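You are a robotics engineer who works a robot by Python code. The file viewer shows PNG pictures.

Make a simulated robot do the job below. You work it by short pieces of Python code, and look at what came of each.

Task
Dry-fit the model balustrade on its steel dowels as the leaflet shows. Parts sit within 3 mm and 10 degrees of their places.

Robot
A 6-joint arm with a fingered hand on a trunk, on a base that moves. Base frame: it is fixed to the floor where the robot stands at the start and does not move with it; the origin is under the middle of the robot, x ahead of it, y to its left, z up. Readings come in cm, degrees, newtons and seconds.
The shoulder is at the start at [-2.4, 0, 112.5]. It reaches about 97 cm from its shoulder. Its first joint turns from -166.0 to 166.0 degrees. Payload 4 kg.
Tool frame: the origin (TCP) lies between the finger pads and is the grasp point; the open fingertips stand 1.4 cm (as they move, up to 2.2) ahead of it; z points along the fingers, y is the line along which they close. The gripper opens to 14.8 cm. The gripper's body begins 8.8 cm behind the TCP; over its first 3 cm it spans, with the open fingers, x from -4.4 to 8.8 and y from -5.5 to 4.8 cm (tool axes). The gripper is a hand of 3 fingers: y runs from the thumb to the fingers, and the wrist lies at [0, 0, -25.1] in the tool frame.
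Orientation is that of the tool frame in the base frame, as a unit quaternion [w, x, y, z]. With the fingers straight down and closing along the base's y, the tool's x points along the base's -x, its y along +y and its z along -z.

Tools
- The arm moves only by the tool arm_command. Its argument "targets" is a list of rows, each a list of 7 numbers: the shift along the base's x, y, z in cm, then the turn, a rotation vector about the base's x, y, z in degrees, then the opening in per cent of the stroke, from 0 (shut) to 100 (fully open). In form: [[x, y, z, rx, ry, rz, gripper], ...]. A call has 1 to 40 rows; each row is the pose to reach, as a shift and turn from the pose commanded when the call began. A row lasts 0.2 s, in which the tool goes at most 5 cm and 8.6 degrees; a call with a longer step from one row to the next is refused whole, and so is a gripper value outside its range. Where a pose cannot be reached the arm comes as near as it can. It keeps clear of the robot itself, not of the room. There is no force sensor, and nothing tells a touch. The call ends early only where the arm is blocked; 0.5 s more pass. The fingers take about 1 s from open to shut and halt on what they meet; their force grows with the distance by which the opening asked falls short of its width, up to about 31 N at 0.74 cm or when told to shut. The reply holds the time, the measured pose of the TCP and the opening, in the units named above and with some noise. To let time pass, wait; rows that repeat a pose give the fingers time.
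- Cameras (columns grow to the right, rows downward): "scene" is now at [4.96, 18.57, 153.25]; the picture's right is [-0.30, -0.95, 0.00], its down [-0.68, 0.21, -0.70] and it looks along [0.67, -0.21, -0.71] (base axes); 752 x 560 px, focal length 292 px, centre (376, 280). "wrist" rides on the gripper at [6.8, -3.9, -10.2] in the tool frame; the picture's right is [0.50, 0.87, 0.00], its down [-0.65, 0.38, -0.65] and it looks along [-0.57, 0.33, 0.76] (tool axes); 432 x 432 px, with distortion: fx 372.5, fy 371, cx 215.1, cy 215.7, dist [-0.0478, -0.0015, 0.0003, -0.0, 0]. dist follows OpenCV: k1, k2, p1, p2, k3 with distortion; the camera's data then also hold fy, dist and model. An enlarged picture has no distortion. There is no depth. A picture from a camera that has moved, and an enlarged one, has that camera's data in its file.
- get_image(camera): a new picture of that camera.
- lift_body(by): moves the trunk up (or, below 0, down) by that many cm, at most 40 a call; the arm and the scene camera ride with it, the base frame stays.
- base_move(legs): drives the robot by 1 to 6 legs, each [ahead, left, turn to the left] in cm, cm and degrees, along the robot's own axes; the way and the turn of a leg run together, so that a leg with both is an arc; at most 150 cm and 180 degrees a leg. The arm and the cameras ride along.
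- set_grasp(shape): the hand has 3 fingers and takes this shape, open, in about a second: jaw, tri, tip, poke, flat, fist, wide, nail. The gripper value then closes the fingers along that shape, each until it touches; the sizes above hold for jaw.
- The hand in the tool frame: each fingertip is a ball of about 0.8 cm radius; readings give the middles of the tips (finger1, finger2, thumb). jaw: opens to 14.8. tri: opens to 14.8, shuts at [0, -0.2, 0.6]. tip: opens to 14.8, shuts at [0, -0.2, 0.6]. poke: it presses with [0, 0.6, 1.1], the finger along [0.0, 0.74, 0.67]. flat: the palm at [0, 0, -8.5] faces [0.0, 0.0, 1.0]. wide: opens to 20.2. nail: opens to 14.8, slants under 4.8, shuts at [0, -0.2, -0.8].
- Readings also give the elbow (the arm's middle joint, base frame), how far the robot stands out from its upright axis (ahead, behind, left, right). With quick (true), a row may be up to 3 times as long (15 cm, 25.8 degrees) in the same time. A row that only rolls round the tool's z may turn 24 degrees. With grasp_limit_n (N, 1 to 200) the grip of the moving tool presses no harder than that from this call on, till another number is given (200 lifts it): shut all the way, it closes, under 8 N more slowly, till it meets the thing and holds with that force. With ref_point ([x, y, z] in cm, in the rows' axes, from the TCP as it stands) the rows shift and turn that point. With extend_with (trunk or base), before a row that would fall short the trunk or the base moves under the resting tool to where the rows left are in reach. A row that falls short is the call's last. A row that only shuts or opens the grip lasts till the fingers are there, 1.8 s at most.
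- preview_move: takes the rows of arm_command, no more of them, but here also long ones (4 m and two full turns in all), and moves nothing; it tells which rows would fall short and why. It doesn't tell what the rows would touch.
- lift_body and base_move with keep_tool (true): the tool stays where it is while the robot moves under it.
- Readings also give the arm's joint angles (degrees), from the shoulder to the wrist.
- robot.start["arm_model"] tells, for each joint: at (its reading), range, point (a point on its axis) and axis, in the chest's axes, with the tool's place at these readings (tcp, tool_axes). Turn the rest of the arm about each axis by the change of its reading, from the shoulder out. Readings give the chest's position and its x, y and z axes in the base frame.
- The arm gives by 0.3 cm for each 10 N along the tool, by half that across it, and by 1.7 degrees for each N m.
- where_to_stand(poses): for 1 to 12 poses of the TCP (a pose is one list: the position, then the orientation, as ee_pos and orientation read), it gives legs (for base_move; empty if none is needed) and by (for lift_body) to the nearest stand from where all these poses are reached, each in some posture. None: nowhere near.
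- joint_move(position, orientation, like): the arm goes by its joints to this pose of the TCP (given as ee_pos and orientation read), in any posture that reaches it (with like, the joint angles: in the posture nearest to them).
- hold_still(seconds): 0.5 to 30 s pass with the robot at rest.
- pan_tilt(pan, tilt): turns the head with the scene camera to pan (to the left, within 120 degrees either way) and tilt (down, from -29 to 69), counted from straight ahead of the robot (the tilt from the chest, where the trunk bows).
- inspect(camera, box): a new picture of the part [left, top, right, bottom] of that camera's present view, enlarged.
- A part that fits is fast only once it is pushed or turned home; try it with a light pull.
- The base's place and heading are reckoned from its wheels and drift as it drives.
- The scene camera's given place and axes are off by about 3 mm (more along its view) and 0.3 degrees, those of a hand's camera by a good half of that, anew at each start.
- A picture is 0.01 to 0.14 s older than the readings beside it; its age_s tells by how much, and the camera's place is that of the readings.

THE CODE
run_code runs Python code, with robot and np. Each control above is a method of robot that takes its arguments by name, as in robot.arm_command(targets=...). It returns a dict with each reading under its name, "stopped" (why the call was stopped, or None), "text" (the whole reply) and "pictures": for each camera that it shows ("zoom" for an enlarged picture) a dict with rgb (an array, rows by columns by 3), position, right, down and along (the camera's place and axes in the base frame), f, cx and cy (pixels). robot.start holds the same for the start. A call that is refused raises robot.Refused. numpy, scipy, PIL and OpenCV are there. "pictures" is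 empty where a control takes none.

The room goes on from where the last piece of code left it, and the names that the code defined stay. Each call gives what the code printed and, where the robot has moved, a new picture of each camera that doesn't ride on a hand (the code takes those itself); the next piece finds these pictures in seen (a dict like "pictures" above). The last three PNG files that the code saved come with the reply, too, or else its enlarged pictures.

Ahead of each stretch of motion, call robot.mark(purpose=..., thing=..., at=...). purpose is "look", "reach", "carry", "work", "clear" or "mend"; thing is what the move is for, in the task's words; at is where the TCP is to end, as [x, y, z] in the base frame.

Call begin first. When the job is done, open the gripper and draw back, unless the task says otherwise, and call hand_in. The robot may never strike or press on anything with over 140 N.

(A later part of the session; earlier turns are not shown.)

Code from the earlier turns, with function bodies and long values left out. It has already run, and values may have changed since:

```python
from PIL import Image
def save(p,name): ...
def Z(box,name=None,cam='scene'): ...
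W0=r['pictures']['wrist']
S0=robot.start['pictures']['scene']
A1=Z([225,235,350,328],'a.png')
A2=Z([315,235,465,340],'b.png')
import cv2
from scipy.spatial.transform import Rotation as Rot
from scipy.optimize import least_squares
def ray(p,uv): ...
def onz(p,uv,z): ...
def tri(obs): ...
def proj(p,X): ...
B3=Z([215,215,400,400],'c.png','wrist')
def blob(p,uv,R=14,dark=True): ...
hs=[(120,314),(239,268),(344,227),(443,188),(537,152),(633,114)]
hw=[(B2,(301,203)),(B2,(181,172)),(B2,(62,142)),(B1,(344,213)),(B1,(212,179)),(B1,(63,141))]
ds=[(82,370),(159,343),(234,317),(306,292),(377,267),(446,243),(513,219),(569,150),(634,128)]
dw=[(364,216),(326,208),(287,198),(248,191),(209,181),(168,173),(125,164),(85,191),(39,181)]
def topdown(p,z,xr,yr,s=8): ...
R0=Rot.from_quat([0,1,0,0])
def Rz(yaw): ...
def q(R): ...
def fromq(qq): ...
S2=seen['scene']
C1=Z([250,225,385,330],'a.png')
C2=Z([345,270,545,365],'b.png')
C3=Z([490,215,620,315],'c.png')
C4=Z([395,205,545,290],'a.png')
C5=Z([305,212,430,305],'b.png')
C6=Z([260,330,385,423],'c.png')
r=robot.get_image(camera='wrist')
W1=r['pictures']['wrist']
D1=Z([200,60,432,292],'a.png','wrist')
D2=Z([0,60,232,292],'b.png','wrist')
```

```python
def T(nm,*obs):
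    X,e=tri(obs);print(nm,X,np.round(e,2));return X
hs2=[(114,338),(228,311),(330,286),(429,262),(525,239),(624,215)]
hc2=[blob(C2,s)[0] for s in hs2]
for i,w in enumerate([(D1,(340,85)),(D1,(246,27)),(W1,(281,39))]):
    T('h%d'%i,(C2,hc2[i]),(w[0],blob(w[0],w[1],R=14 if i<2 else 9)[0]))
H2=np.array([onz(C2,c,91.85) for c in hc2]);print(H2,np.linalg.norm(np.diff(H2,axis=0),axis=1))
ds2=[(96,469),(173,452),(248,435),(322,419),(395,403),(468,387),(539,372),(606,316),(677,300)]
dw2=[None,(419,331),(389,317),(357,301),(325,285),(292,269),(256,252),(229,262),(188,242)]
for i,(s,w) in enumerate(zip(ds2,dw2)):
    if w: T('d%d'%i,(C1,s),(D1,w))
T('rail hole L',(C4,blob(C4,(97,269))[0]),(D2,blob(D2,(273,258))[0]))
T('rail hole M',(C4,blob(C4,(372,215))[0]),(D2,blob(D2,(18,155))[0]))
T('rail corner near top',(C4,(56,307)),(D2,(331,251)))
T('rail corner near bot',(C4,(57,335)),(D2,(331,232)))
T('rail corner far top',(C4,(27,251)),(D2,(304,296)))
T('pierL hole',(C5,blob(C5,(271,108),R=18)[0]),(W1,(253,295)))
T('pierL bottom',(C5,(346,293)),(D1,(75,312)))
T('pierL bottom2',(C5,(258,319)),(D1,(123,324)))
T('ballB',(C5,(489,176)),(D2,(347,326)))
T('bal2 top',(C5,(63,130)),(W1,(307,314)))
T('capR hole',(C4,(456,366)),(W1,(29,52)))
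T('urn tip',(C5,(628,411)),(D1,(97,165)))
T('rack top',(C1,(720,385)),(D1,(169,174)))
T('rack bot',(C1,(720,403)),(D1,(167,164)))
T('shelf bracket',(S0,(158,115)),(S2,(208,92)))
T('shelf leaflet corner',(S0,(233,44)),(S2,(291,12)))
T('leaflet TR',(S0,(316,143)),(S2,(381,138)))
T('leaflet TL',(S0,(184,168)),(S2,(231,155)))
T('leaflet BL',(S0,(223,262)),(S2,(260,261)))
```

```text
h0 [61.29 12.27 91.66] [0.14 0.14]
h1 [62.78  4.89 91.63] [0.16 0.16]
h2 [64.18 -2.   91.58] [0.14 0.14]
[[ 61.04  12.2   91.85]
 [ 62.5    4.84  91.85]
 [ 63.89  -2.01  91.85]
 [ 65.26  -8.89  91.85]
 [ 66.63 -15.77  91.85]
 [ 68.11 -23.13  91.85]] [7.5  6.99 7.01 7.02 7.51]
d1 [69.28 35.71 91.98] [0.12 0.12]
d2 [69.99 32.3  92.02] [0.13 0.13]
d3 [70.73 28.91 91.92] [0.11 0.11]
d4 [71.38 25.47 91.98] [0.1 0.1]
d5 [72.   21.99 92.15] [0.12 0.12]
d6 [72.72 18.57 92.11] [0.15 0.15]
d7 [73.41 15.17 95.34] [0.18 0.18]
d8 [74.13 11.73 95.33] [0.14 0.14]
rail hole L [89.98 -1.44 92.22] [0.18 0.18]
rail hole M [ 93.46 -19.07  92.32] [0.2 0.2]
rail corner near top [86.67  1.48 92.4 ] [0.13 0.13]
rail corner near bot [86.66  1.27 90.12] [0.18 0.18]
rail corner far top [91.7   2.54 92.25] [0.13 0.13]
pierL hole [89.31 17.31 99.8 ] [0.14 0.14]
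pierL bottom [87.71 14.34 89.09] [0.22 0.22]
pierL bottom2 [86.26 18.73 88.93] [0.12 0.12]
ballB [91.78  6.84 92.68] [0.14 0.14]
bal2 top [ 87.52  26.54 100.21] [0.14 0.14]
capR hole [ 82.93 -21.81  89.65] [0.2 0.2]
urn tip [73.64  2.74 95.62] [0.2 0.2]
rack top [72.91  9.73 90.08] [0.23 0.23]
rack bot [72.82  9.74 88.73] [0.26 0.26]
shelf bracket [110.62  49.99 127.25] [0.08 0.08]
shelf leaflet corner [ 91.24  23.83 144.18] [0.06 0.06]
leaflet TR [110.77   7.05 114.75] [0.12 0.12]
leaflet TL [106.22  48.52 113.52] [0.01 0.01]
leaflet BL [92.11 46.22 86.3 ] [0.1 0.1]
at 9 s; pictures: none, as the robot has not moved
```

```python
np.set_printoptions(precision=3,suppress=True,linewidth=160)
print(r.keys())
for i in range(4):
    p=Z([200,60,432,292],None,'wrist')
    print(p['position'],p['along'],p['right'],blob(p,(340,85))[0],blob(p,(246,27))[0],p['f'],p['cx'],p['cy'])
for i in range(3):
    p=Z([345,270,545,365])
    print(p['position'],p['along'],blob(p,(114,338))[0],p['f'],p['cx'],p['cy'])
rr=robot.get_image(camera='wrist');print({k:v for k,v in rr.items() if k!='pictures'})
for W,pe,qq in [(W0,robot.start['ee_pos'],robot.start['orientation']),(W1,[66.05,-8.99,121.83],[0,-0.087,0.996,0])]:
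    Rm=fromq(qq).as_matrix()
    print(Rm.T@(W['position']-np.array(pe)),Rm.T@W['right'],Rm.T@W['down'],Rm.T@W['along'])
print(robot.start['ee_pos'],robot.start['orientation'])
Z([0,0,300,110],'a.png');Z([280,0,560,110],'b.png');
```

```text
dict_keys(['stopped', 'text', 'taken', 'pictures'])
[ 60.25 -14.02 131.95] [ 0.502  0.42  -0.756] [-0.642  0.766  0.   ] [339.953  84.438] [246.084  26.261] 674.0 28.0 290.6
[ 60.25 -14.02 131.95] [ 0.502  0.42  -0.756] [-0.642  0.766  0.   ] [339.924  84.476] [246.084  26.261] 674.0 28.0 290.6
[ 60.25 -14.02 131.95] [ 0.502  0.42  -0.756] [-0.642  0.766  0.   ] [339.924  84.476] [246.084  26.261] 674.0 28.0 290.6
[ 60.25 -14.02 131.95] [ 0.502  0.42  -0.756] [-0.642  0.766  0.   ] [339.924  84.476] [246.084  26.261] 674.0 28.0 290.6
[ 26.3   14.45 152.62] [ 0.642 -0.044 -0.765] [114.138 337.6  ] 1099.5 116.6 139.0
[ 26.3   14.45 152.62] [ 0.642 -0.044 -0.765] [114.138 337.6  ] 1099.5 116.6 139.0
[ 26.3   14.45 152.62] [ 0.642 -0.044 -0.765] [114.138 337.6  ] 1099.5 116.6 139.0
{'stopped': None, 'text': 'taken', 'taken': ''}
[  6.69  -3.91 -10.25] [0.5   0.866 0.001] [-0.654  0.378 -0.655] [-0.568  0.327  0.756]
[  6.584  -3.948 -10.12 ] [ 0.5    0.866 -0.   ] [-0.655  0.378 -0.654] [-0.567  0.327  0.756]
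[39.8, -10.87, 121.72] [0.0, 0.0, 1.0, 0.0]
at 9 s; pictures: a.png, b.png
```

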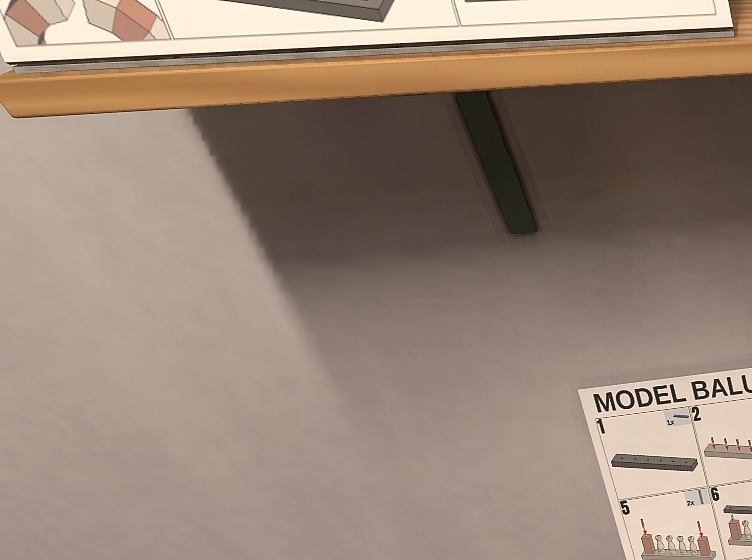

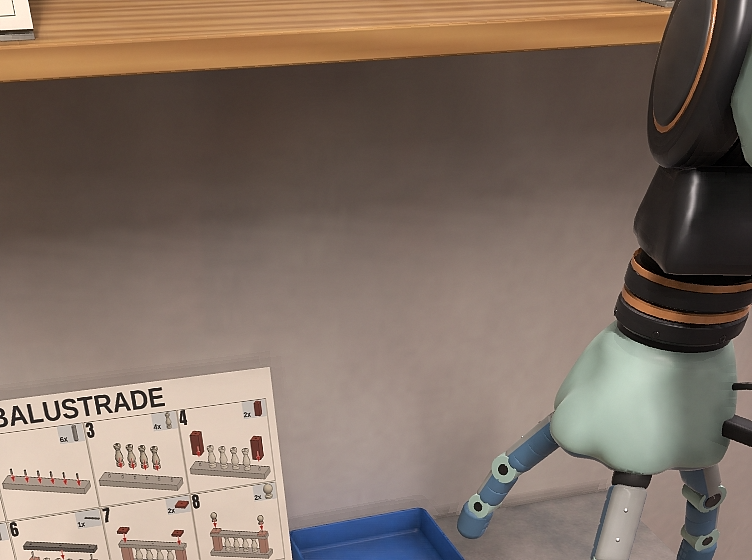

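```python
def plane(p,a,b):
    o,d1=ray(p,a);_,d2=ray(p,b);n=np.cross(d1,d2);return o,n/np.linalg.norm(n)
o,n=plane(S0,(0,77),(495,37))
for uv in [(6,46),(291,29.5),(520,17)]:
    oo,d=ray(S2,uv);t=((o-oo)@n)/(d@n);print('shelf',oo+t*d)
# sizes
def dist(p,a,b,z): return np.linalg.norm(onz(p,a,z)-onz(p,b,z))
zb=89.0
print('pierR top',[onz(C3,u,99.8) for u in [(450,286),(564,340),(525,404),(408,345),(487,343)]])
print('pierR bot',[onz(C3,u,zb) for u in [(300,494),(398,551)]])
print('pierL top',[onz(C5,u,99.8) for u in [(208,89),(303,65),(338,126),(239,154),(271,108)]])
print('capL',[onz(C6,u,89.8) for u in [(97,228),(250,176),(286,315),(122,373),(187,270)]],onz(C6,(127,382),zb))
print('capR',[onz(C4,u,89.8) for u in [(386,346),(470,322),(527,387),(441,416),(456,366)]],onz(C4,(439,426),zb))
print('rail',[onz(C4,u,92.3) for u in [(27,251),(56,307),(700,182),(654,133),(97,269),(372,215),(628,166)]])
print('plinth',[onz(C2,u,91.7) for u in [(31,298),(61,414),(718,251),(648,156)]])
print('bal tops',onz(C1,(118,233),100.3),onz(C1,(366,50),100.3),onz(C3,(457,111),100.3),onz(C3,(600,224),100.3))
print('bal disc',dist(C1,(81,250),(162,238),99.7),dist(C3,(413,113),(494,133),99.7),'belly',dist(C1,(117,340),(205,330),93),'foot',dist(C1,(135,380),(218,368),90))
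print('ball',onz(C6,(401,290),92.7),dist(C6,(341,290),(462,290),92.7),'urn',dist(C5,(569,460),(676,460),93))
print('dowel dia',dist(C1,(601,350),(617,349),93))
```

```text
shelf [ 90.263  70.535 140.663]
shelf [104.641  26.364 139.866]
shelf [116.321 -26.111 139.633]
pierR top [array([ 71.784, -36.065,  99.8  ]), array([ 68.411, -39.378,  99.8  ]), array([ 65.149, -35.899,  99.8  ]), array([ 68.599, -32.605,  99.8  ]), array([ 68.475, -36.015,  99.8  ])]
pierR bot [array([ 68.537, -32.661,  89.   ]), array([ 65.079, -35.791,  89.   ])]
pierL top [array([90.625, 20.163, 99.8  ]), array([92.06 , 15.732, 99.8  ]), array([87.62 , 14.251, 99.8  ]), array([86.037, 18.733, 99.8  ]), array([89.079, 17.268, 99.8  ])]
capL [array([54.873, 34.903, 89.8  ]), array([56.558, 29.412, 89.8  ]), array([51.088, 27.615, 89.8  ]), array([49.406, 33.222, 89.8  ]), array([53.018, 31.371, 89.8  ])] [49.367 33.238 89.   ]
capR [array([ 84.488, -18.181,  89.8  ]), array([ 86.101, -23.781,  89.8  ]), array([ 80.7  , -25.399,  89.8  ]), array([ 78.86, -19.76,  89.8 ]), array([ 82.612, -21.817,  89.8  ])] [ 78.792 -19.851  89.   ]
rail [array([91.475,  2.528, 92.3  ]), array([86.595,  1.429, 92.3  ]), array([ 94.894, -40.696,  92.3  ]), array([ 99.892, -39.75 ,  92.3  ]), array([89.617, -1.448, 92.3  ]), array([ 93.246, -19.155,  92.3  ]), array([ 96.741, -36.762,  92.3  ])]
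plinth [array([64.393, 17.346, 91.7  ]), array([56.18 , 15.711, 91.7  ]), array([ 64.878, -28.417,  91.7  ]), array([ 73.173, -26.86 ,  91.7  ])]
bal tops [ 75.519  36.92  100.3  ] [ 87.29   26.503 100.3  ] [ 82.392 -41.531 100.3  ] [ 74.561 -44.179 100.3  ]
bal disc 3.5928860056387424 3.5927371008729936 belly 4.209058395760067 foot 4.0833042027354365
ball [50.55  23.097 92.7  ] 4.199375013492082 urn 4.625340248103218
dowel dia 0.7760001382550752
at 9 s; pictures: none, as the robot has not moved
```

```python
th=np.arccos(0.7558)
RCT=np.array([[0.5,0.8660,0],[-np.cos(th)*0.866,np.cos(th)*0.5,-np.sin(th)],[-np.sin(th)*0.866,np.sin(th)*0.5,np.cos(th)]]).T  # columns right,down,along in tool frame
PCT=np.array([6.75,-3.9,-10.17])
def campose(p): return np.array(p['position'],float),np.array([p['right'],p['down'],p['along']],float).T
def toolpose(p):
    o,Rc=campose(p);R=Rot.from_matrix(Rc@RCT.T);return o-R.apply(PCT),R
def yawtilt(R):
    M=(R*R0.inv()).as_matrix();return np.degrees(np.arctan2(M[1,0],M[0,0])),np.degrees(R.as_matrix()[:2,2]*-1)
class St: pass
st=St();st.g=100;LOG=[]
def wimg(name=None):
    p=robot.get_image(camera='wrist')['pictures']['wrist']
    if name: save(p,name)
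    return p
def sync():
    p=wimg();st.p,st.R=toolpose(p);st.yaw=yawtilt(st.R)[0]+360*round((getattr(st,'yaw',0)-yawtilt(st.R)[0])/360);return p
def plan(wps,acc=1.6,blend=4.0):
    # wps: dicts p,yaw,g,v,(lean rotvec) ; returns absolute rows
    lean0=(st.R*Rz(st.yaw).inv()).as_rotvec(degrees=True)
    N=[np.r_[st.p,st.yaw,st.g,lean0]];V=[];B=[]
    for w in wps:
        l=N[-1]
        N.append(np.r_[w.get('p',l[:3]),w.get('yaw',l[3]),w.get('g',l[4]),w.get('lean',(0,0,0))]);V.append(w.get('v',4.5));B.append(w.get('b',blend))
    N=np.array(N,float);L=np.linalg.norm(np.diff(N[:,:3],axis=0),axis=1)
    D=[N[0]];DV=[V[0]]
    def lin(a,b,v):
        for t in np.linspace(0,1,41)[1:]: D.append(a+(b-a)*t);DV.append(v)
    cur=N[0]
    for i in range(len(V)):
        if i<len(V)-1 and L[i]>1e-6 and L[i+1]>1e-6 and B[i]>0:
            f1=min(B[i]/L[i],0.5);f2=min(B[i]/L[i+1],0.5)
            a=N[i+1]+(N[i]-N[i+1])*f1;b=N[i+1]+(N[i+2]-N[i+1])*f2
            lin(cur,a,V[i])
            for t in np.linspace(0,1,21)[1:]: D.append((1-t)**2*a+2*t*(1-t)*N[i+1]+t*t*b);DV.append(V[i]*(1-t)+V[i+1]*t)
            cur=b
        else: lin(cur,N[i+1],V[i]);cur=N[i+1]
    D=np.array(D);DV=np.array(DV);dD=np.diff(D,axis=0)
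    ds=np.maximum.reduce([np.linalg.norm(dD[:,:3],axis=1),np.hypot(dD[:,3],np.linalg.norm(dD[:,5:],axis=1))*4.5/8.0,np.abs(dD[:,4])*4.5/20])+1e-9
    v=DV.copy();v[0]=0.05;v[-1]=0.05
    for k in range(1,len(v)): v[k]=min(v[k],np.sqrt(v[k-1]**2+2*acc*ds[k-1]))
    for k in range(len(v)-2,-1,-1): v[k]=min(v[k],np.sqrt(v[k+1]**2+2*acc*ds[k]))
    t=np.r_[0,np.cumsum(2*ds/(v[1:]+v[:-1]))];n=max(1,int(np.ceil(t[-1])))
    ts=np.linspace(0,t[-1],n+1)[1:]
    return np.stack([np.interp(ts,t,D[:,j]) for j in range(8)],1)
def Rof(row): return Rot.from_rotvec(row[5:8],degrees=True)*Rz(row[3])
def rel(rows): return [[float(x) for x in np.r_[r_[:3]-st.p,(Rof(r_)*st.R.inv()).as_rotvec(degrees=True),np.clip(r_[4],0,100)]] for r_ in rows]
def run(rows,**kw):
    for k in range(0,len(rows),40):
        ch=rows[k:k+40]
        r=robot.arm_command(targets=rel(ch),**kw)
        st.p=ch[-1][:3].copy();st.R=Rof(ch[-1]);st.yaw=ch[-1][3];st.g=ch[-1][4]
        if r['stopped']: print('STOPPED',r['text']);break
    st.r=r;p=wimg();pm,Rm=toolpose(p);st.w=p;st.pm=pm;st.Rm=Rm
    y,tl=yawtilt(Rm)
    LOG.append((st.p.copy(),st.yaw,pm,np.array(r['ee_pos']),r['orientation'],Rm,r['joint angles'],r['chest position']))
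    print('t',r['t'],'cmd',st.p,'cam-cmd',pm-st.p,'ee-cmd',np.array(r['ee_pos'])-st.p,'yaw %.2f'%y,'tilt',tl,'w',r['width'],'tips',r['fingertips'])
    return r
def go(*wps,acc=1.6,**kw): return run(plan(wps,acc=acc),**kw)
def pv(*wps):
    rows=plan(wps);print(len(rows),robot.preview_move(targets=rel(rows[:40]))['text'].split('\n')[0])
def G(cm): return cm/14.8*100
sync();print(st.p,st.yaw)
DW=np.array([onz(C1,s,92.05) for s in ds2[:7]]+[onz(C1,s,95.3) for s in ds2[7:]]);print(DW)
robot.mark(purpose='reach',thing='short steel dowel',at=[71.3,25.4,92.1])
go(dict(p=(70.5,20,109),yaw=38,g=G(2.4),b=8),dict(p=(71.3,25.4,102),yaw=41))
print(st.r['text'])
V=[];V.append(st.w);save(st.w,'w.png')
Z([230,120,420,330],'a.png');
```

```text
[ 66.219  -9.012 121.777] 9.967661684531736
[[68.376 39.037 92.05 ]
 [69.089 35.612 92.05 ]
 [69.821 32.223 92.05 ]
 [70.51  28.818 92.05 ]
 [71.213 25.406 92.05 ]
 [71.928 21.938 92.05 ]
 [72.6   18.51  92.05 ]
 [73.231 15.095 95.3  ]
 [73.984 11.672 95.3  ]]
t 11.5 cmd [ 71.3  25.4 102. ] cam-cmd [-0.026  0.111  0.001] ee-cmd [-0.09 -0.08  0.13] yaw 41.06 tilt [ 0.25  -0.095] w 2.29 tips [[0.91, 0.64, 0.23], [-1.03, 0.56, 0.35], [0.04, -1.6, 0.41]]
t: 11.5
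ee_pos: [71.21, 25.32, 102.13]
orientation: [-0.002, -0.352, 0.936, 0.002]
width: 2.29
shape: jaw
fingertips: [[0.91, 0.64, 0.23], [-1.03, 0.56, 0.35], [0.04, -1.6, 0.41]]
joint angles: [-23.5, 29.8, 0.0, 81.4, -3.2, 61.9, -96.3]
elbow: [44.66, 7.43, 140.36]
joints allow a turn about the tool's z of: [260.0, -70.0]
trunk travel left (down, up): [-27.5, 4.2]
robot x, y, heading: [25.18, -5.1, 9.8]
stands out: [56.4, 27.8, 35.0, 26.0]
chest position: [19.56, -6.13, 112.91]
chest axes: [[0.9761, 0.1724, -0.1322], [-0.1739, 0.9848, 0.0], [0.1302, 0.023, 0.9912]]
head pan, tilt: [-14.0, 49.9]
at 11 s; pictures: scene, w.png, a.png
```

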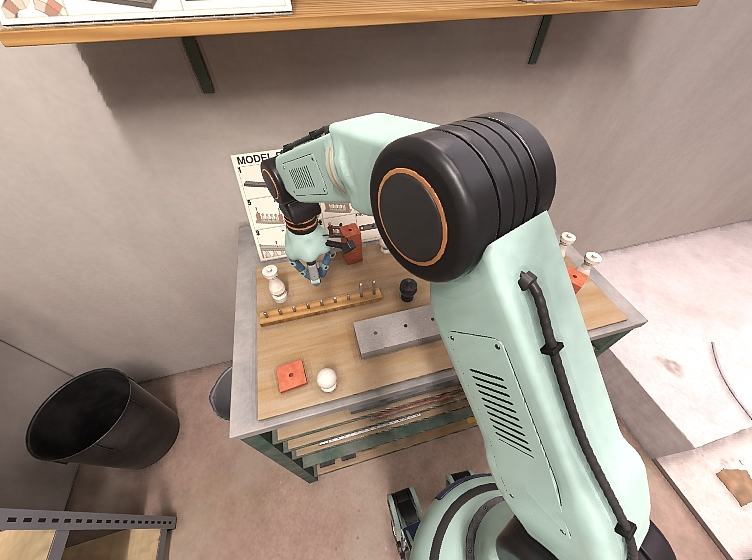

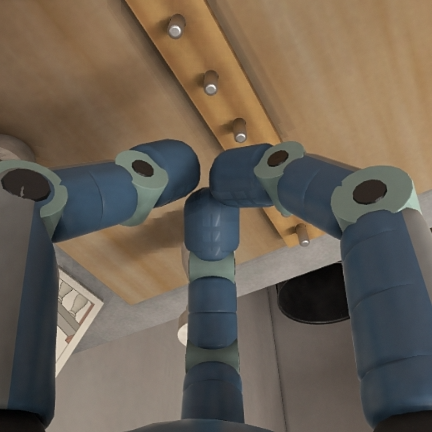

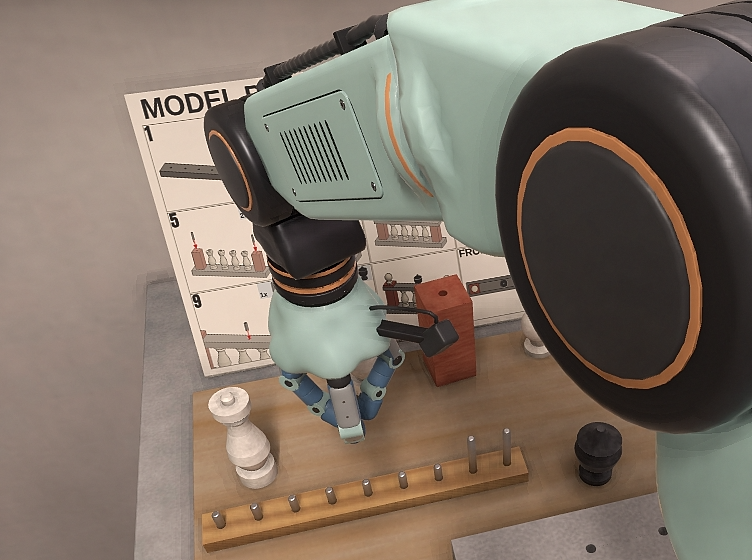

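```python
F0=Z([150,110,290,250],'a.png','wrist');E1=Z([140,0,290,150],'b.png','wrist')
r=robot.preview_move(targets=[[0,0,0,0,0,0,G(2.4)]]);print(r['text'])
r=robot.preview_move(targets=[[0,0,0,0,0,0,G(4)]]);print(r['text'])
Z([280,235,360,305],'c.png');
for X in DW[2:8]: print(proj(E1,X))
```

```text
every row is in reach
fingertips at the last pose, as now bent (base frame): [[70.0, 25.2, 101.8], [71.5, 26.5, 101.8], [72.2, 24.2, 101.7]]
every row is in reach
fingertips at the last pose, as now bent (base frame): [[70.0, 25.2, 101.8], [71.5, 26.5, 101.8], [72.2, 24.2, 101.7]]
[366.877 493.432]
[298.054 376.848]
[215.005 237.451]
[112.197  64.887]
[ -12.348 -148.353]
[-247.108 -449.548]
at 11 s; pictures: scene, a.png, b.png, c.png
```

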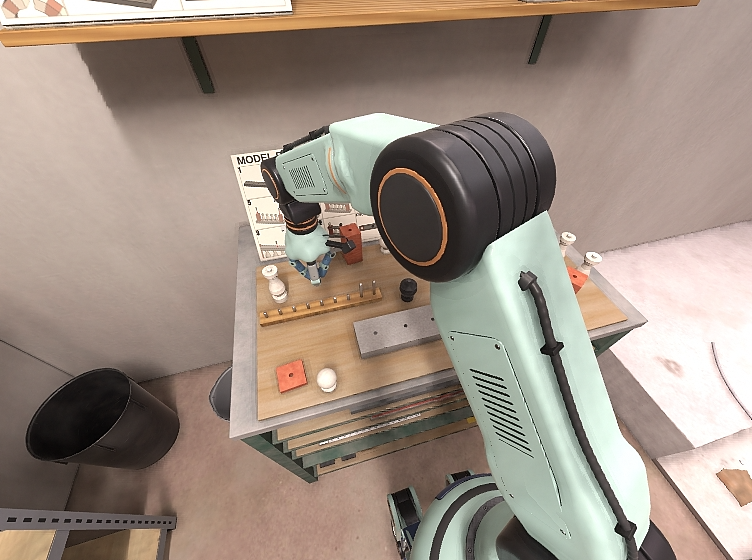

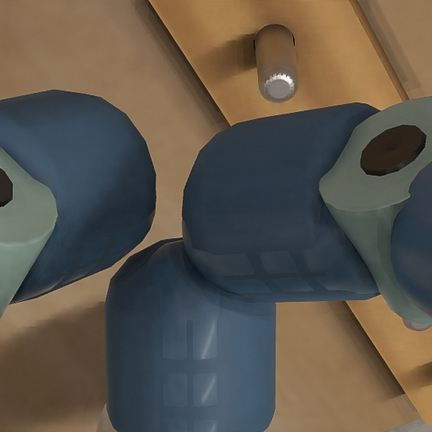

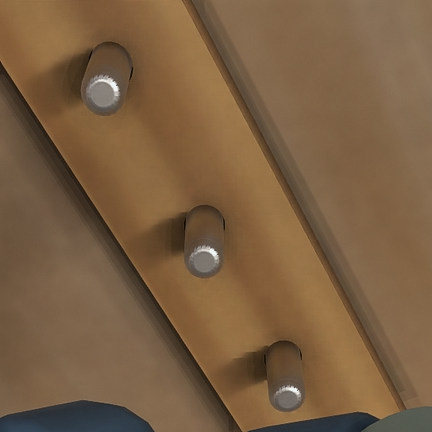

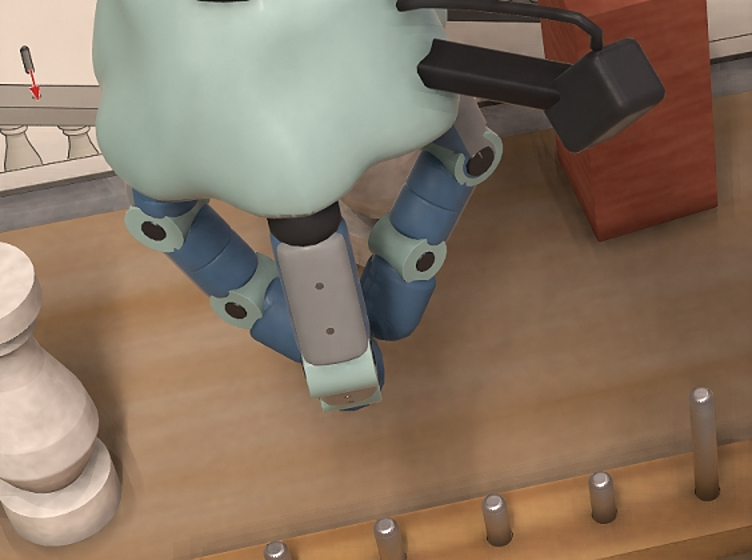

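```python
OBS=[]  # (pic, kind, stand, name, uv, sigma_px)
def add(p,kind,stand,name,uv,s=1.0): OBS.append((p,kind,stand,name,np.array(uv,float),s))
for i in range(6):
    add(A2,'s',0,'h%d'%i,blob(A2,hs[i])[0],0.5);add(hw[i][0],'w',0,'h%d'%i,blob(*hw[i])[0],0.5);add(C2,'s',1,'h%d'%i,hc2[i],0.5)
add(D1,'w',1,'h0',blob(D1,(340,85))[0],0.5);add(D1,'w',1,'h1',blob(D1,(246,27))[0],0.5);add(W1,'w',1,'h2',blob(W1,(281,39),R=9)[0],0.4)
for i in range(9):
    add(A1,'s',0,'d%d'%i,ds[i],1.5);add(B3,'w',0,'d%d'%i,dw[i],1.2);add(C1,'s',1,'d%d'%i,ds2[i],1.5)
    if dw2[i]: add(D1,'w',1,'d%d'%i,dw2[i],1.0)
for n_,uv in [('d5',(103,93)),('d4',(204,261)),('d3',(287,398))]: add(E1,'w',1,n_,uv,1.0)
add(C4,'s',1,'rL',blob(C4,(97,269))[0],0.5);add(D2,'w',1,'rL',blob(D2,(273,258))[0],0.5)
add(C4,'s',1,'rM',blob(C4,(372,215))[0],0.5);add(D2,'w',1,'rM',blob(D2,(18,155))[0],0.5)
CAL={'s':np.zeros(6),'w':np.zeros(6)}
def fix(p,kind,cal=None,extra=None):
    c=(cal or CAL)[kind];o,Rc=campose(p)
    R2=Rc@Rot.from_rotvec(c[3:],degrees=True).as_matrix();o2=o+Rc@c[:3]
    if extra is not None: o2=o2+extra
    d=dict(p);d['position']=o2;d['right'],d['down'],d['along']=R2.T;return d
PT={}
def BA(ps=0.04,verbose=True):
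    names=sorted({o[3] for o in OBS});keys=sorted({(o[1],)+tuple(o[0]['position']) for o in OBS if o[1]=='w'})
    X0=np.array([PT[n] if n in PT else tri([(o[0],o[4]) for o in OBS if o[3]==n])[0] for n in names])
    grp={}
    for o in OBS: grp.setdefault(id(o[0]),[]).append(o)
    def res(x,show=False):
        cal={'s':x[:6],'w':x[6:12]};od=x[12:15];E=x[15:15+3*len(keys)].reshape(-1,3);X=x[15+3*len(keys):].reshape(-1,3)
        out=[x[:3]/0.3,x[3:6]/0.3,x[6:9]/0.17,x[9:12]/0.17,od/[1,1,0.7],E.ravel()/ps]
        Ro=Rot.from_euler('z',od[2],degrees=True).as_matrix()
        for os_ in grp.values():
            p,kind,stand=os_[0][:3];k=(kind,)+tuple(p['position'])
            P=X[[names.index(o[3]) for o in os_]]
            if stand==0: P=(P-[65,0,0])@Ro.T+[65+od[0],od[1],0]
            e=proj(fix(p,kind,cal,E[keys.index(k)] if kind=='w' else None),P)-np.array([o[4] for o in os_])
            if show: print(kind,stand,p['position'],[o[3] for o in os_],np.round(np.abs(e).max(),1))
            out.append((e/np.array([o[5] for o in os_])[:,None]).ravel())
        for pre,n in (('h',6),('d',7)):
            zs=np.array([X[names.index(pre+str(i))][2] for i in range(n)]);out.append((zs-zs.mean())/0.015)
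        return np.concatenate(out)
    x0=np.r_[CAL['s'],CAL['w'],np.zeros(3+3*len(keys)),X0.ravel()]
    s=least_squares(res,x0,loss='soft_l1',f_scale=2);x=s.x
    sd=np.sqrt(np.diag(np.linalg.inv(s.jac.T@s.jac)))
    CAL['s']=x[:6];CAL['w']=x[6:12]
    for n,X in zip(names,x[15+3*len(keys):].reshape(-1,3)): PT[n]=X
    if verbose:
        res(x,True);print('cost',s.cost,len(s.fun)-len(x));print('scene',x[:6],sd[:6]);print('wrist',x[6:12],sd[6:12]);print('odo',x[12:15]);print('E',x[15:15+3*len(keys)].reshape(-1,3))
        for n,e in zip(names,sd[15+3*len(keys):].reshape(-1,3)): print(n,PT[n],e)
BA()
```

```text
s 0 [  4.96  18.57 153.25] ['h0', 'h1', 'h2', 'h3', 'h4', 'h5'] 0.2
w 0 [ 33.11 -14.78 131.97] ['h0', 'h1', 'h2'] 0.3
s 1 [ 26.3   14.45 152.62] ['h0', 'h1', 'h2', 'h3', 'h4', 'h5'] 0.3
w 0 [ 33.11 -14.78 131.97] ['h3', 'h4', 'h5'] 0.3
w 1 [ 60.25 -14.02 131.95] ['h0', 'h1', 'd1', 'd2', 'd3', 'd4', 'd5', 'd6', 'd7', 'd8'] 0.8
w 1 [ 60.25 -14.02 131.95] ['h2'] 0.1
s 0 [  4.96  18.57 153.25] ['d0', 'd1', 'd2', 'd3', 'd4', 'd5', 'd6', 'd7', 'd8'] 0.9
w 0 [ 33.11 -14.78 131.97] ['d0', 'd1', 'd2', 'd3', 'd4', 'd5', 'd6', 'd7', 'd8'] 1.6
s 1 [ 26.3   14.45 152.62] ['d0', 'd1', 'd2', 'd3', 'd4', 'd5', 'd6', 'd7', 'd8'] 1.3
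w 1 [ 68.79  18.12 112.17] ['d5', 'd4', 'd3'] 0.2
s 1 [ 26.3   14.45 152.62] ['rL', 'rM'] 0.1
w 1 [ 60.25 -14.02 131.95] ['rL', 'rM'] 0.1
cost 9.86403656243181 88
scene [-0.079 -0.159 -0.122  0.091 -0.206  0.013] [0.186 0.195 0.152 0.108 0.139 0.115]
wrist [ 0.055 -0.085  0.006 -0.202  0.05   0.092] [0.16  0.147 0.148 0.11  0.106 0.123]
odo [-0.321 -0.173 -0.032]
E [[-0.002 -0.017 -0.001]
 [-0.     0.024  0.006]
 [-0.001 -0.008 -0.009]]
d0 [68.692 39.482 92.117] [0.194 0.194 0.264]
d1 [69.4   36.037 92.117] [0.191 0.184 0.264]
d2 [70.102 32.604 92.117] [0.192 0.177 0.264]
d3 [70.794 29.2   92.117] [0.185 0.17  0.263]
d4 [71.476 25.765 92.116] [0.187 0.157 0.263]
d5 [72.156 22.31  92.12 ] [0.19  0.147 0.263]
d6 [72.876 18.883 92.12 ] [0.199 0.156 0.263]
d7 [73.533 15.454 95.389] [0.205 0.156 0.259]
d8 [74.252 12.02  95.353] [0.208 0.154 0.259]
h0 [61.395 12.503 91.79 ] [0.158 0.136 0.253]
h1 [62.878  5.118 91.788] [0.164 0.136 0.252]
h2 [64.255 -1.774 91.787] [0.171 0.142 0.252]
h3 [65.638 -8.664 91.787] [0.182 0.156 0.253]
h4 [ 67.01  -15.555  91.789] [0.194 0.174 0.253]
h5 [ 68.5   -22.94   91.787] [0.208 0.199 0.253]
rL [90.228 -1.168 92.198] [0.274 0.175 0.274]
rM [ 93.686 -18.849  92.294] [0.334 0.215 0.309]
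at 11 s; pictures: none, as the robot has not moved
```

```python
sync()
go(dict(p=(PT['d4'][0],PT['d4'][1],95.3),g=G(3.6),v=3))
F1=Z([130,70,300,240],'a.png','wrist');save(st.w,'w.png')
Z([280,250,360,320],'c.png')
print(proj(fix(F1,'w'),PT['d4']))
```

```text
code18:42: RuntimeWarning: divide by zero encountered in divide
  t=np.r_[0,np.cumsum(2*ds/(v[1:]+v[:-1]))];n=max(1,int(np.ceil(t[-1])))
Traceback (most recent call last):
  File "code21", line 2, in <module>
    go(dict(p=(PT['d4'][0],PT['d4'][1],95.3),g=G(3.6),v=3))
    ~~^^^^^^^^^^^^^^^^^^^^^^^^^^^^^^^^^^^^^^^^^^^^^^^^^^^^^
  File "code18", line 58, in go
    def go(*wps,acc=1.6,**kw): return run(plan(wps,acc=acc),**kw)
                                          ~~~~^^^^^^^^^^^^^
  File "code18", line 42, in plan
    t=np.r_[0,np.cumsum(2*ds/(v[1:]+v[:-1]))];n=max(1,int(np.ceil(t[-1])))
                                                      ~~~^^^^^^^^^^^^^^^^
OverflowError: cannot convert float infinity to integer
at 11 s; pictures: none, as the robot has not moved
```

```python
_plan=plan
def plan(wps,acc=1.6,blend=4.0):
    return _plan([dict(w,v=float(w.get('v',4.5))) for w in wps],acc,blend)
sync()
go(dict(p=(PT['d4'][0],PT['d4'][1],95.3),g=G(3.6),v=3))
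F1=Z([130,70,300,240],'a.png','wrist');save(st.w,'w.png')
Z([280,250,360,320],'c.png')
print(proj(fix(F1,'w'),PT['d4']))
```

```text
t 12.9 cmd [71.476 25.765 95.3  ] cam-cmd [-0.113 -0.048  0.118] ee-cmd [-0.086 -0.185  0.05 ] yaw 41.03 tilt [-0.288  0.035] w 3.55 tips [[2.23, 1.3, 0.58], [-2.33, 1.25, 0.62], [-0.06, -2.56, 0.62]]
[207.255 197.508]
at 13 s; pictures: scene, a.png, w.png, c.png
```

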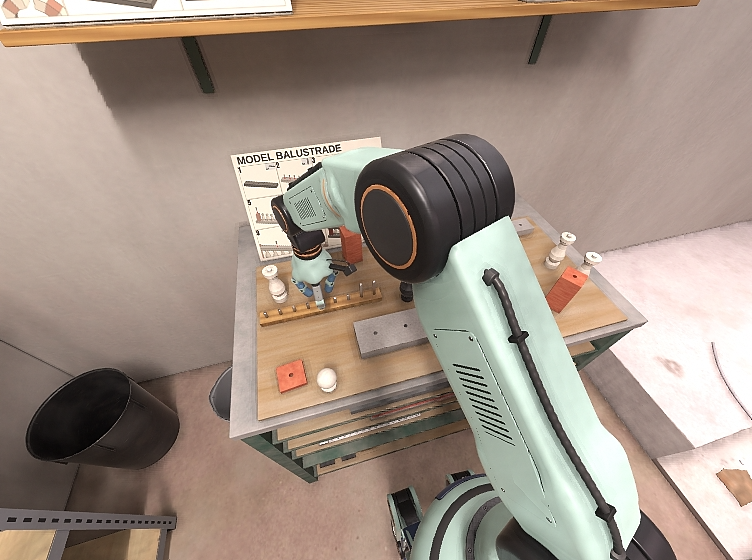

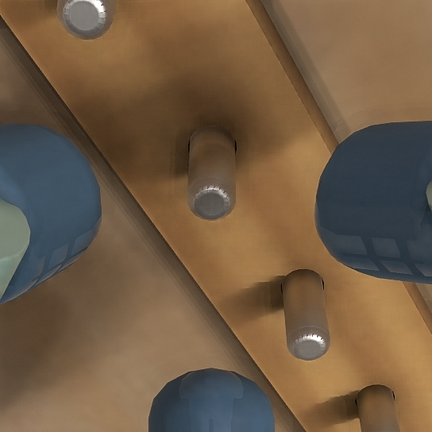

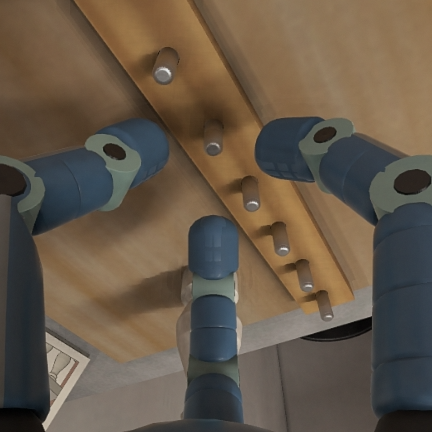

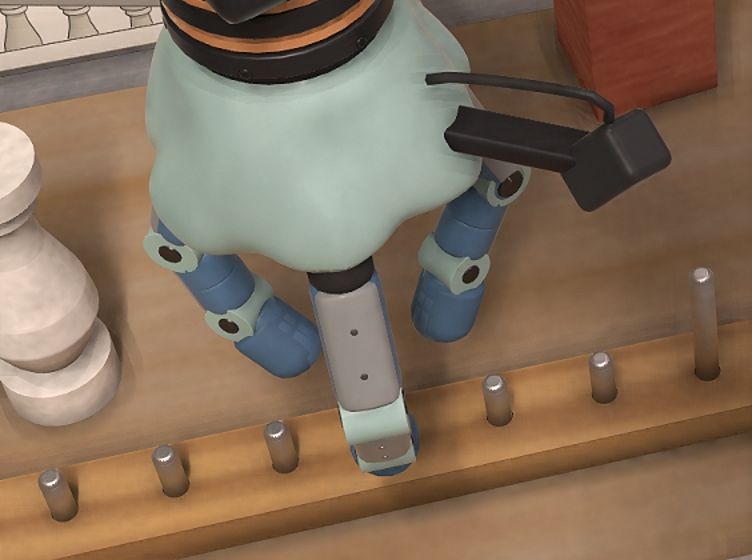

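```python
Wf=st.w
for n_,uv in [('d4',(211.5,201.5)),('d3',(309,345)),('d5',(85,17))]: add(F1,'w',1,n_,uv,1.0)
for n_,uv in [('d2',(282.5,250)),('d1',(307,287)),('d0',(327,318))]: add(Wf,'w',1,n_,uv,1.0)
BA()
def zaxis(p,uv,xy):
    o,d=ray(p,uv);t=((np.array(xy[:2])-o[:2])@d[:2])/(d[:2]@d[:2]);X=o+t*d;return X[2],np.linalg.norm(X[:2]-xy[:2])
print(zaxis(fix(F1,'w'),(213,147),PT['d4']),zaxis(fix(F1,'w'),(303,287),PT['d3']),zaxis(fix(C1,'s'),(400,424),PT['d4']))
F1b=Z([177,100,249,172],'a.png','wrist')
```

```text
s 0 [  4.96  18.57 153.25] ['h0', 'h1', 'h2', 'h3', 'h4', 'h5'] 0.2
w 0 [ 33.11 -14.78 131.97] ['h0', 'h1', 'h2'] 0.4
s 1 [ 26.3   14.45 152.62] ['h0', 'h1', 'h2', 'h3', 'h4', 'h5'] 0.3
w 0 [ 33.11 -14.78 131.97] ['h3', 'h4', 'h5'] 0.3
w 1 [ 60.25 -14.02 131.95] ['h0', 'h1', 'd1', 'd2', 'd3', 'd4', 'd5', 'd6', 'd7', 'd8'] 0.9
w 1 [ 60.25 -14.02 131.95] ['h2'] 0.2
s 0 [  4.96  18.57 153.25] ['d0', 'd1', 'd2', 'd3', 'd4', 'd5', 'd6', 'd7', 'd8'] 1.0
w 0 [ 33.11 -14.78 131.97] ['d0', 'd1', 'd2', 'd3', 'd4', 'd5', 'd6', 'd7', 'd8'] 1.4
s 1 [ 26.3   14.45 152.62] ['d0', 'd1', 'd2', 'd3', 'd4', 'd5', 'd6', 'd7', 'd8'] 1.1
w 1 [ 68.79  18.12 112.17] ['d5', 'd4', 'd3'] 0.7
s 1 [ 26.3   14.45 152.62] ['rL', 'rM'] 0.1
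w 1 [ 60.25 -14.02 131.95] ['rL', 'rM'] 0.1
w 1 [ 68.78  18.35 105.58] ['d4', 'd3', 'd5'] 0.8
w 1 [ 68.78  18.35 105.58] ['d2', 'd1', 'd0'] 0.8
cost 13.387279784841198 100
scene [-0.014 -0.199 -0.103  0.059 -0.248  0.04 ] [0.182 0.194 0.146 0.107 0.14  0.114]
wrist [ 0.12  -0.122 -0.019 -0.257  0.127  0.118] [0.154 0.151 0.148 0.099 0.1   0.124]
odo [-0.394 -0.153 -0.041]
E [[ 0.002 -0.017  0.003]
 [-0.006  0.031  0.009]
 [ 0.023 -0.028 -0.015]
 [-0.022  0.013 -0.   ]]
d0 [68.57  39.409 92.334] [0.168 0.173 0.196]
d1 [69.254 35.958 92.333] [0.166 0.167 0.196]
d2 [69.942 32.523 92.332] [0.165 0.163 0.197]
d3 [70.635 29.124 92.332] [0.161 0.154 0.197]
d4 [71.324 25.708 92.33 ] [0.162 0.149 0.197]
d5 [72.016 22.298 92.335] [0.163 0.145 0.197]
d6 [72.716 18.856 92.334] [0.17  0.155 0.197]
d7 [73.383 15.44  95.572] [0.18  0.157 0.209]
d8 [74.101 12.017 95.533] [0.182 0.156 0.209]
h0 [61.293 12.5   91.976] [0.148 0.137 0.197]
h1 [62.77   5.139 91.973] [0.151 0.138 0.197]
h2 [64.14  -1.73  91.971] [0.157 0.142 0.197]
h3 [65.513 -8.593 91.972] [0.165 0.15  0.197]
h4 [ 66.874 -15.455  91.973] [0.173 0.16  0.197]
h5 [ 68.352 -22.806  91.972] [0.185 0.174 0.197]
rL [90.004 -1.116 92.386] [0.221 0.177 0.222]
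rM [ 93.416 -18.713  92.498] [0.271 0.197 0.26 ]
(np.float64(90.52342867802912), np.float64(0.046808872503429286)) (np.float64(90.58619224719872), np.float64(0.05226237631141084)) (np.float64(90.67321673631909), np.float64(0.0338814158391096))
at 13 s; pictures: a.png
```

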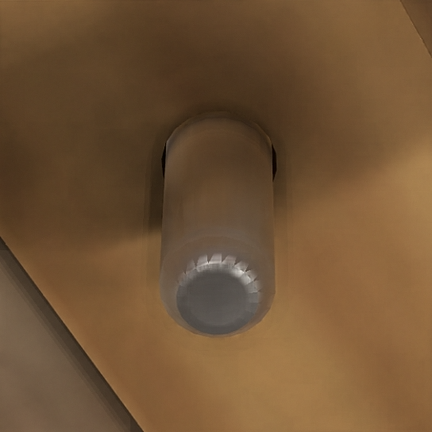

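```python
sync()
go(dict(p=(PT['d4'][0],PT['d4'][1],92.27),g=G(3.4),v=2))
F2=Z([130,110,300,280],'a.png','wrist')
def grip(g,**kw):
    row=np.r_[st.p,st.yaw,g,(st.R*Rz(st.yaw).inv()).as_rotvec(degrees=True)]
    return run(np.array([row]),**kw)
grip(0,grasp_limit_n=7.5)
F3=Z([150,130,280,260],'b.png','wrist');save(st.w,'w.png')
```

```text
t 14.0 cmd [71.324 25.708 92.27 ] cam-cmd [-0.035 -0.128 -0.016] ee-cmd [ 0.146 -0.048 -0.01 ] yaw 41.04 tilt [-0.222 -0.034] w 3.47 tips [[2.23, 1.3, 0.58], [-2.33, 1.25, 0.62], [-0.04, -2.42, 0.56]]
t 15.7 cmd [71.324 25.708 92.27 ] cam-cmd [-0.043 -0.147 -0.014] ee-cmd [ 0.136 -0.078 -0.01 ] yaw 41.06 tilt [-0.243 -0.037] w 0.22 tips [[0.99, 0.65, 0.61], [-0.78, 0.4, 0.63], [0.01, -0.83, 0.6]]
at 16 s; pictures: scene, a.png, b.png, w.png
```

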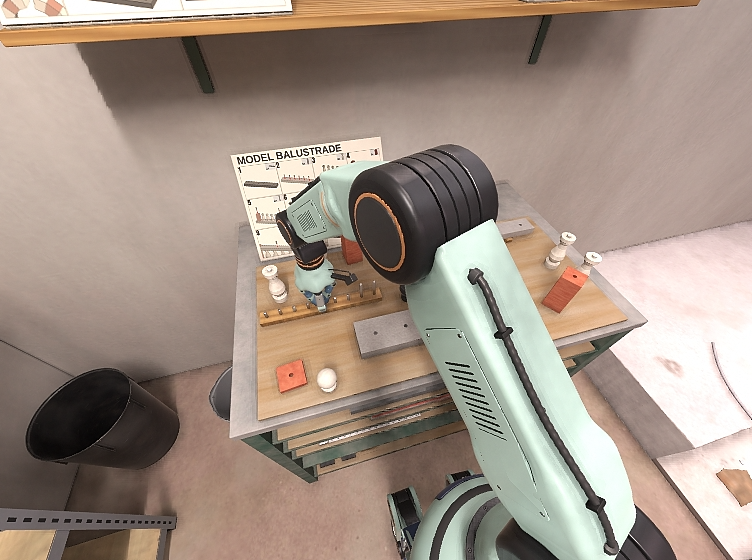

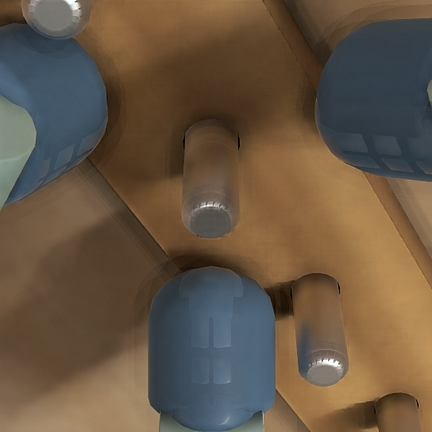

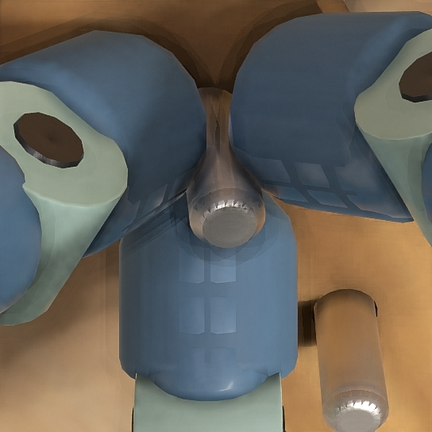

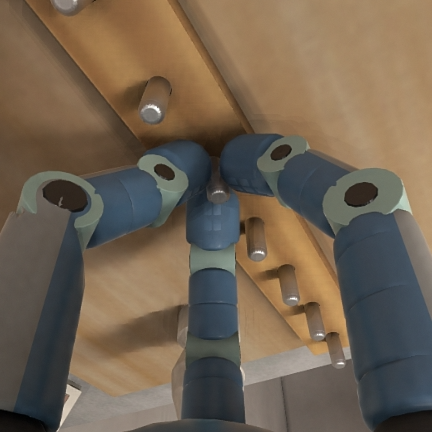

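```python
add(F2,'w',1,'d4',(211,219),1.0);add(F2,'w',1,'d3',(324,371),1.0);add(F2,'w',1,'d5',(54,9),1.5)
robot.mark(purpose='carry',thing='short steel dowel',at=[68.35,-22.8,93.7])
p_=st.p.copy()
go(dict(p=p_+[0,0,3.5],v=1.5))
F4=Z([165,110,265,210],'a.png','wrist');save(st.w,'w.png')
```

```text
t 17.0 cmd [71.324 25.708 95.77 ] cam-cmd [ 0.052  0.058 -0.192] ee-cmd [ 0.026 -0.088 -0.05 ] yaw 41.13 tilt [ 0.122 -0.105] w 0.28 tips [[0.99, 0.65, 0.61], [-0.78, 0.4, 0.63], [0.01, -0.83, 0.6]]
at 17 s; pictures: scene, a.png, w.png
```

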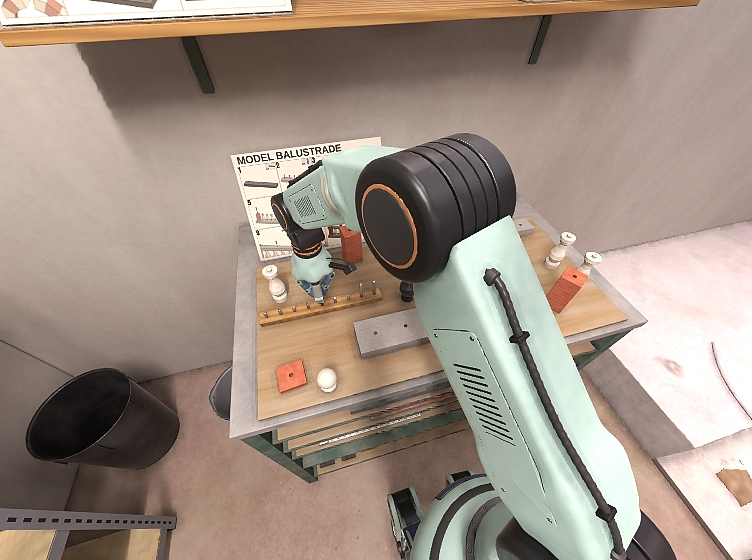

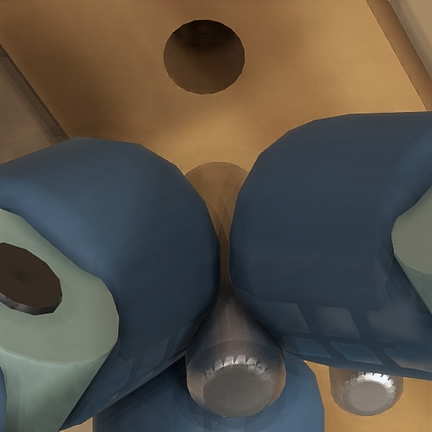

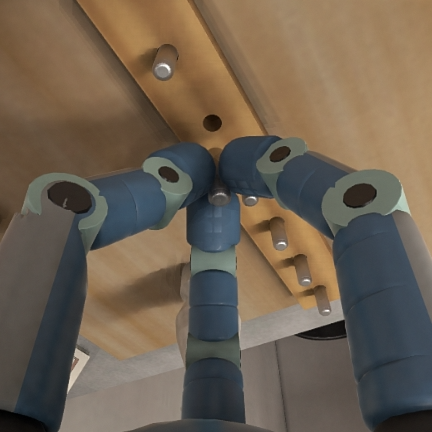

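```python
def cam_in_tool():
    c=CAL['w'];return PCT+RCT@c[:3],RCT@Rot.from_rotvec(c[3:],degrees=True).as_matrix()
def toolpic(p):
    d=dict(p);o,R=cam_in_tool();d['position']=o;d['right'],d['down'],d['along']=R.T;return d
print('top',onz(toolpic(F4),(237,389),-0.07),'top before',onz(toolpic(F2),(211,219),-0.07))
for L in (2.6,2.8,3.0): print(L,onz(toolpic(F4),(215,161),L-0.07-0.08))
add(F4,'w',1,'k4',blob(F4,(204,56),R=52)[0],1.0)
h=PT['h5']
go(dict(p=(68.5,20,101),b=6),dict(p=(67.5,-17,100.5),b=6),dict(p=(h[0],h[1],96.3),yaw=45))
F5=Z([165,105,265,205],'a.png','wrist');save(st.w,'w.png')
uv=proj(fix(S2,'s'),st.pm+[0,0,-2]);print(uv)
G5=Z([uv[0]-62,uv[1]-47,uv[0]+62,uv[1]+47],'c.png')
```

```text
top [ 0.024  0.348 -0.07 ] top before [ 0.061  0.053 -0.07 ]
2.6 [ 0.466 -0.104  2.45 ]
2.8 [ 0.363 -0.044  2.65 ]
3.0 [0.261 0.015 2.85 ]
t 20.5 cmd [ 68.352 -22.806  96.3  ] cam-cmd [ 0.14  -0.234  0.039] ee-cmd [ 0.088 -0.074  0.07 ] yaw 45.03 tilt [-0.008  0.235] w 0.28 tips [[0.99, 0.47, 0.6], [-0.85, 0.48, 0.45], [0.01, -0.83, 0.6]]
[514.852 294.129]
at 20 s; pictures: scene, a.png, w.png, c.png
```

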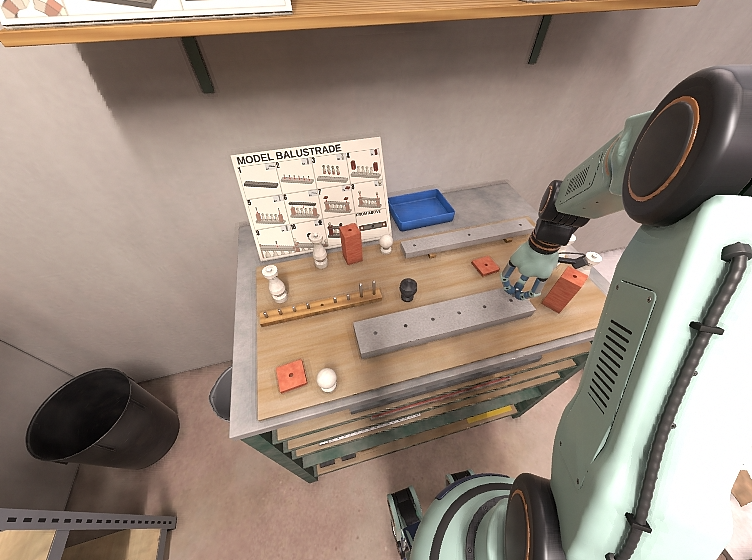

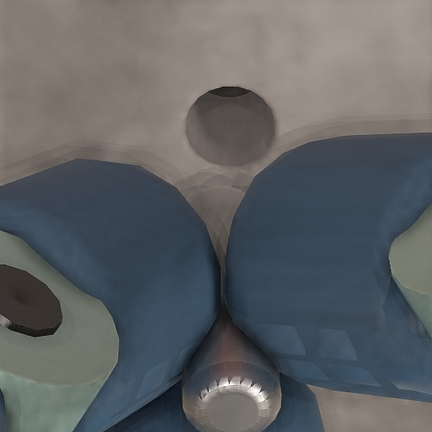

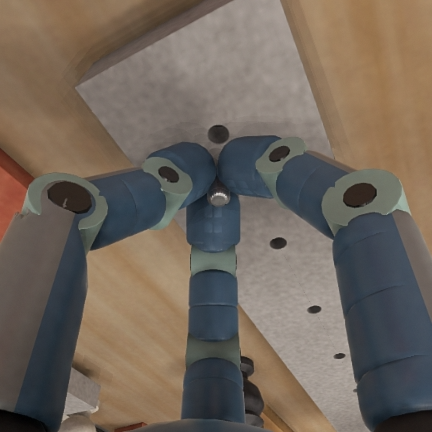

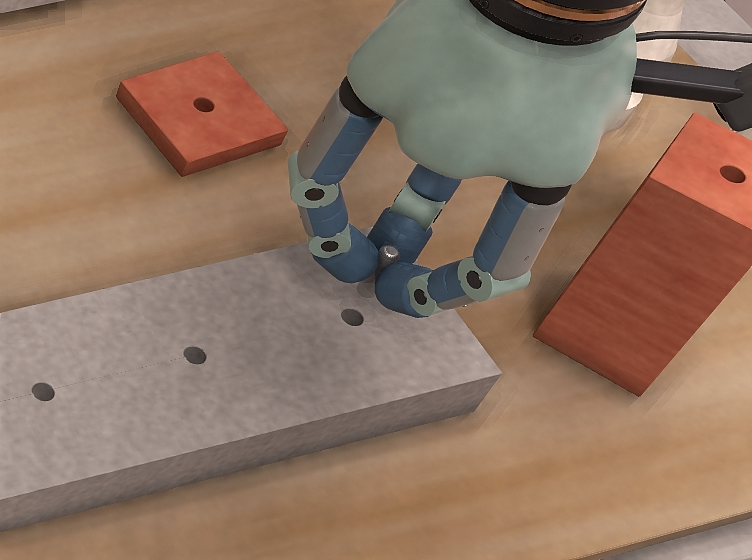

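```python
def avgZ(box,cam,n=4):
    ps=[Z(box,None,cam) for _ in range(n)];p=dict(ps[0]);p['rgb']=np.mean([x['rgb'].astype(float) for x in ps],0);return p
def view(p,c,half,name,s=6,marks=(),lo=2,hi=98,curves=()):
    u0=int(c[0]-half);v0=int(c[1]-half);H_,W_=p['rgb'].shape[:2];u0=min(max(u0,0),W_-2*half);v0=min(max(v0,0),H_-2*half)
    a=p['rgb'][v0:v0+2*half,u0:u0+2*half].astype('float32');l,h=np.percentile(a,lo),np.percentile(a,hi)
    a=cv2.resize(np.clip((a-l)/(h-l),0,1)*255,None,fx=s,fy=s,interpolation=cv2.INTER_CUBIC).clip(0,255).astype('uint8').copy()
    step=10 if half<=70 else 20 if half<=130 else 50
    for u in range((u0//step+1)*step,u0+2*half,step):
        x=int((u-u0+.5)*s);cv2.line(a,(x,0),(x,8),(255,255,0),1);cv2.putText(a,str(u),(x-12,20),0,0.38,(255,255,0),1)
    for v in range((v0//step+1)*step,v0+2*half,step):
        y=int((v-v0+.5)*s);cv2.line(a,(0,y),(8,y),(255,255,0),1);cv2.putText(a,str(v),(10,y+4),0,0.38,(255,255,0),1)
    for m in marks: cv2.drawMarker(a,(int((m[0]-u0+.5)*s),int((m[1]-v0+.5)*s)),(0,255,0),cv2.MARKER_CROSS,9,1)
    for cu in curves:
        for m in cu: cv2.circle(a,(int((m[0]-u0+.5)*s),int((m[1]-v0+.5)*s)),1,(0,255,0),-1)
    if name: Image.fromarray(a).save(name)
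    return a
G5=avgZ([uv[0]-62,uv[1]-47,uv[0]+62,uv[1]+47],'scene');view(G5,(372,285),50,'a.png',s=7)
F5=avgZ([178,118,258,218],'wrist');view(F5,(216,130),110,'b.png',s=3)
save(F5,'c.png')
```

```text
at 20 s; pictures: a.png, b.png, c.png
```

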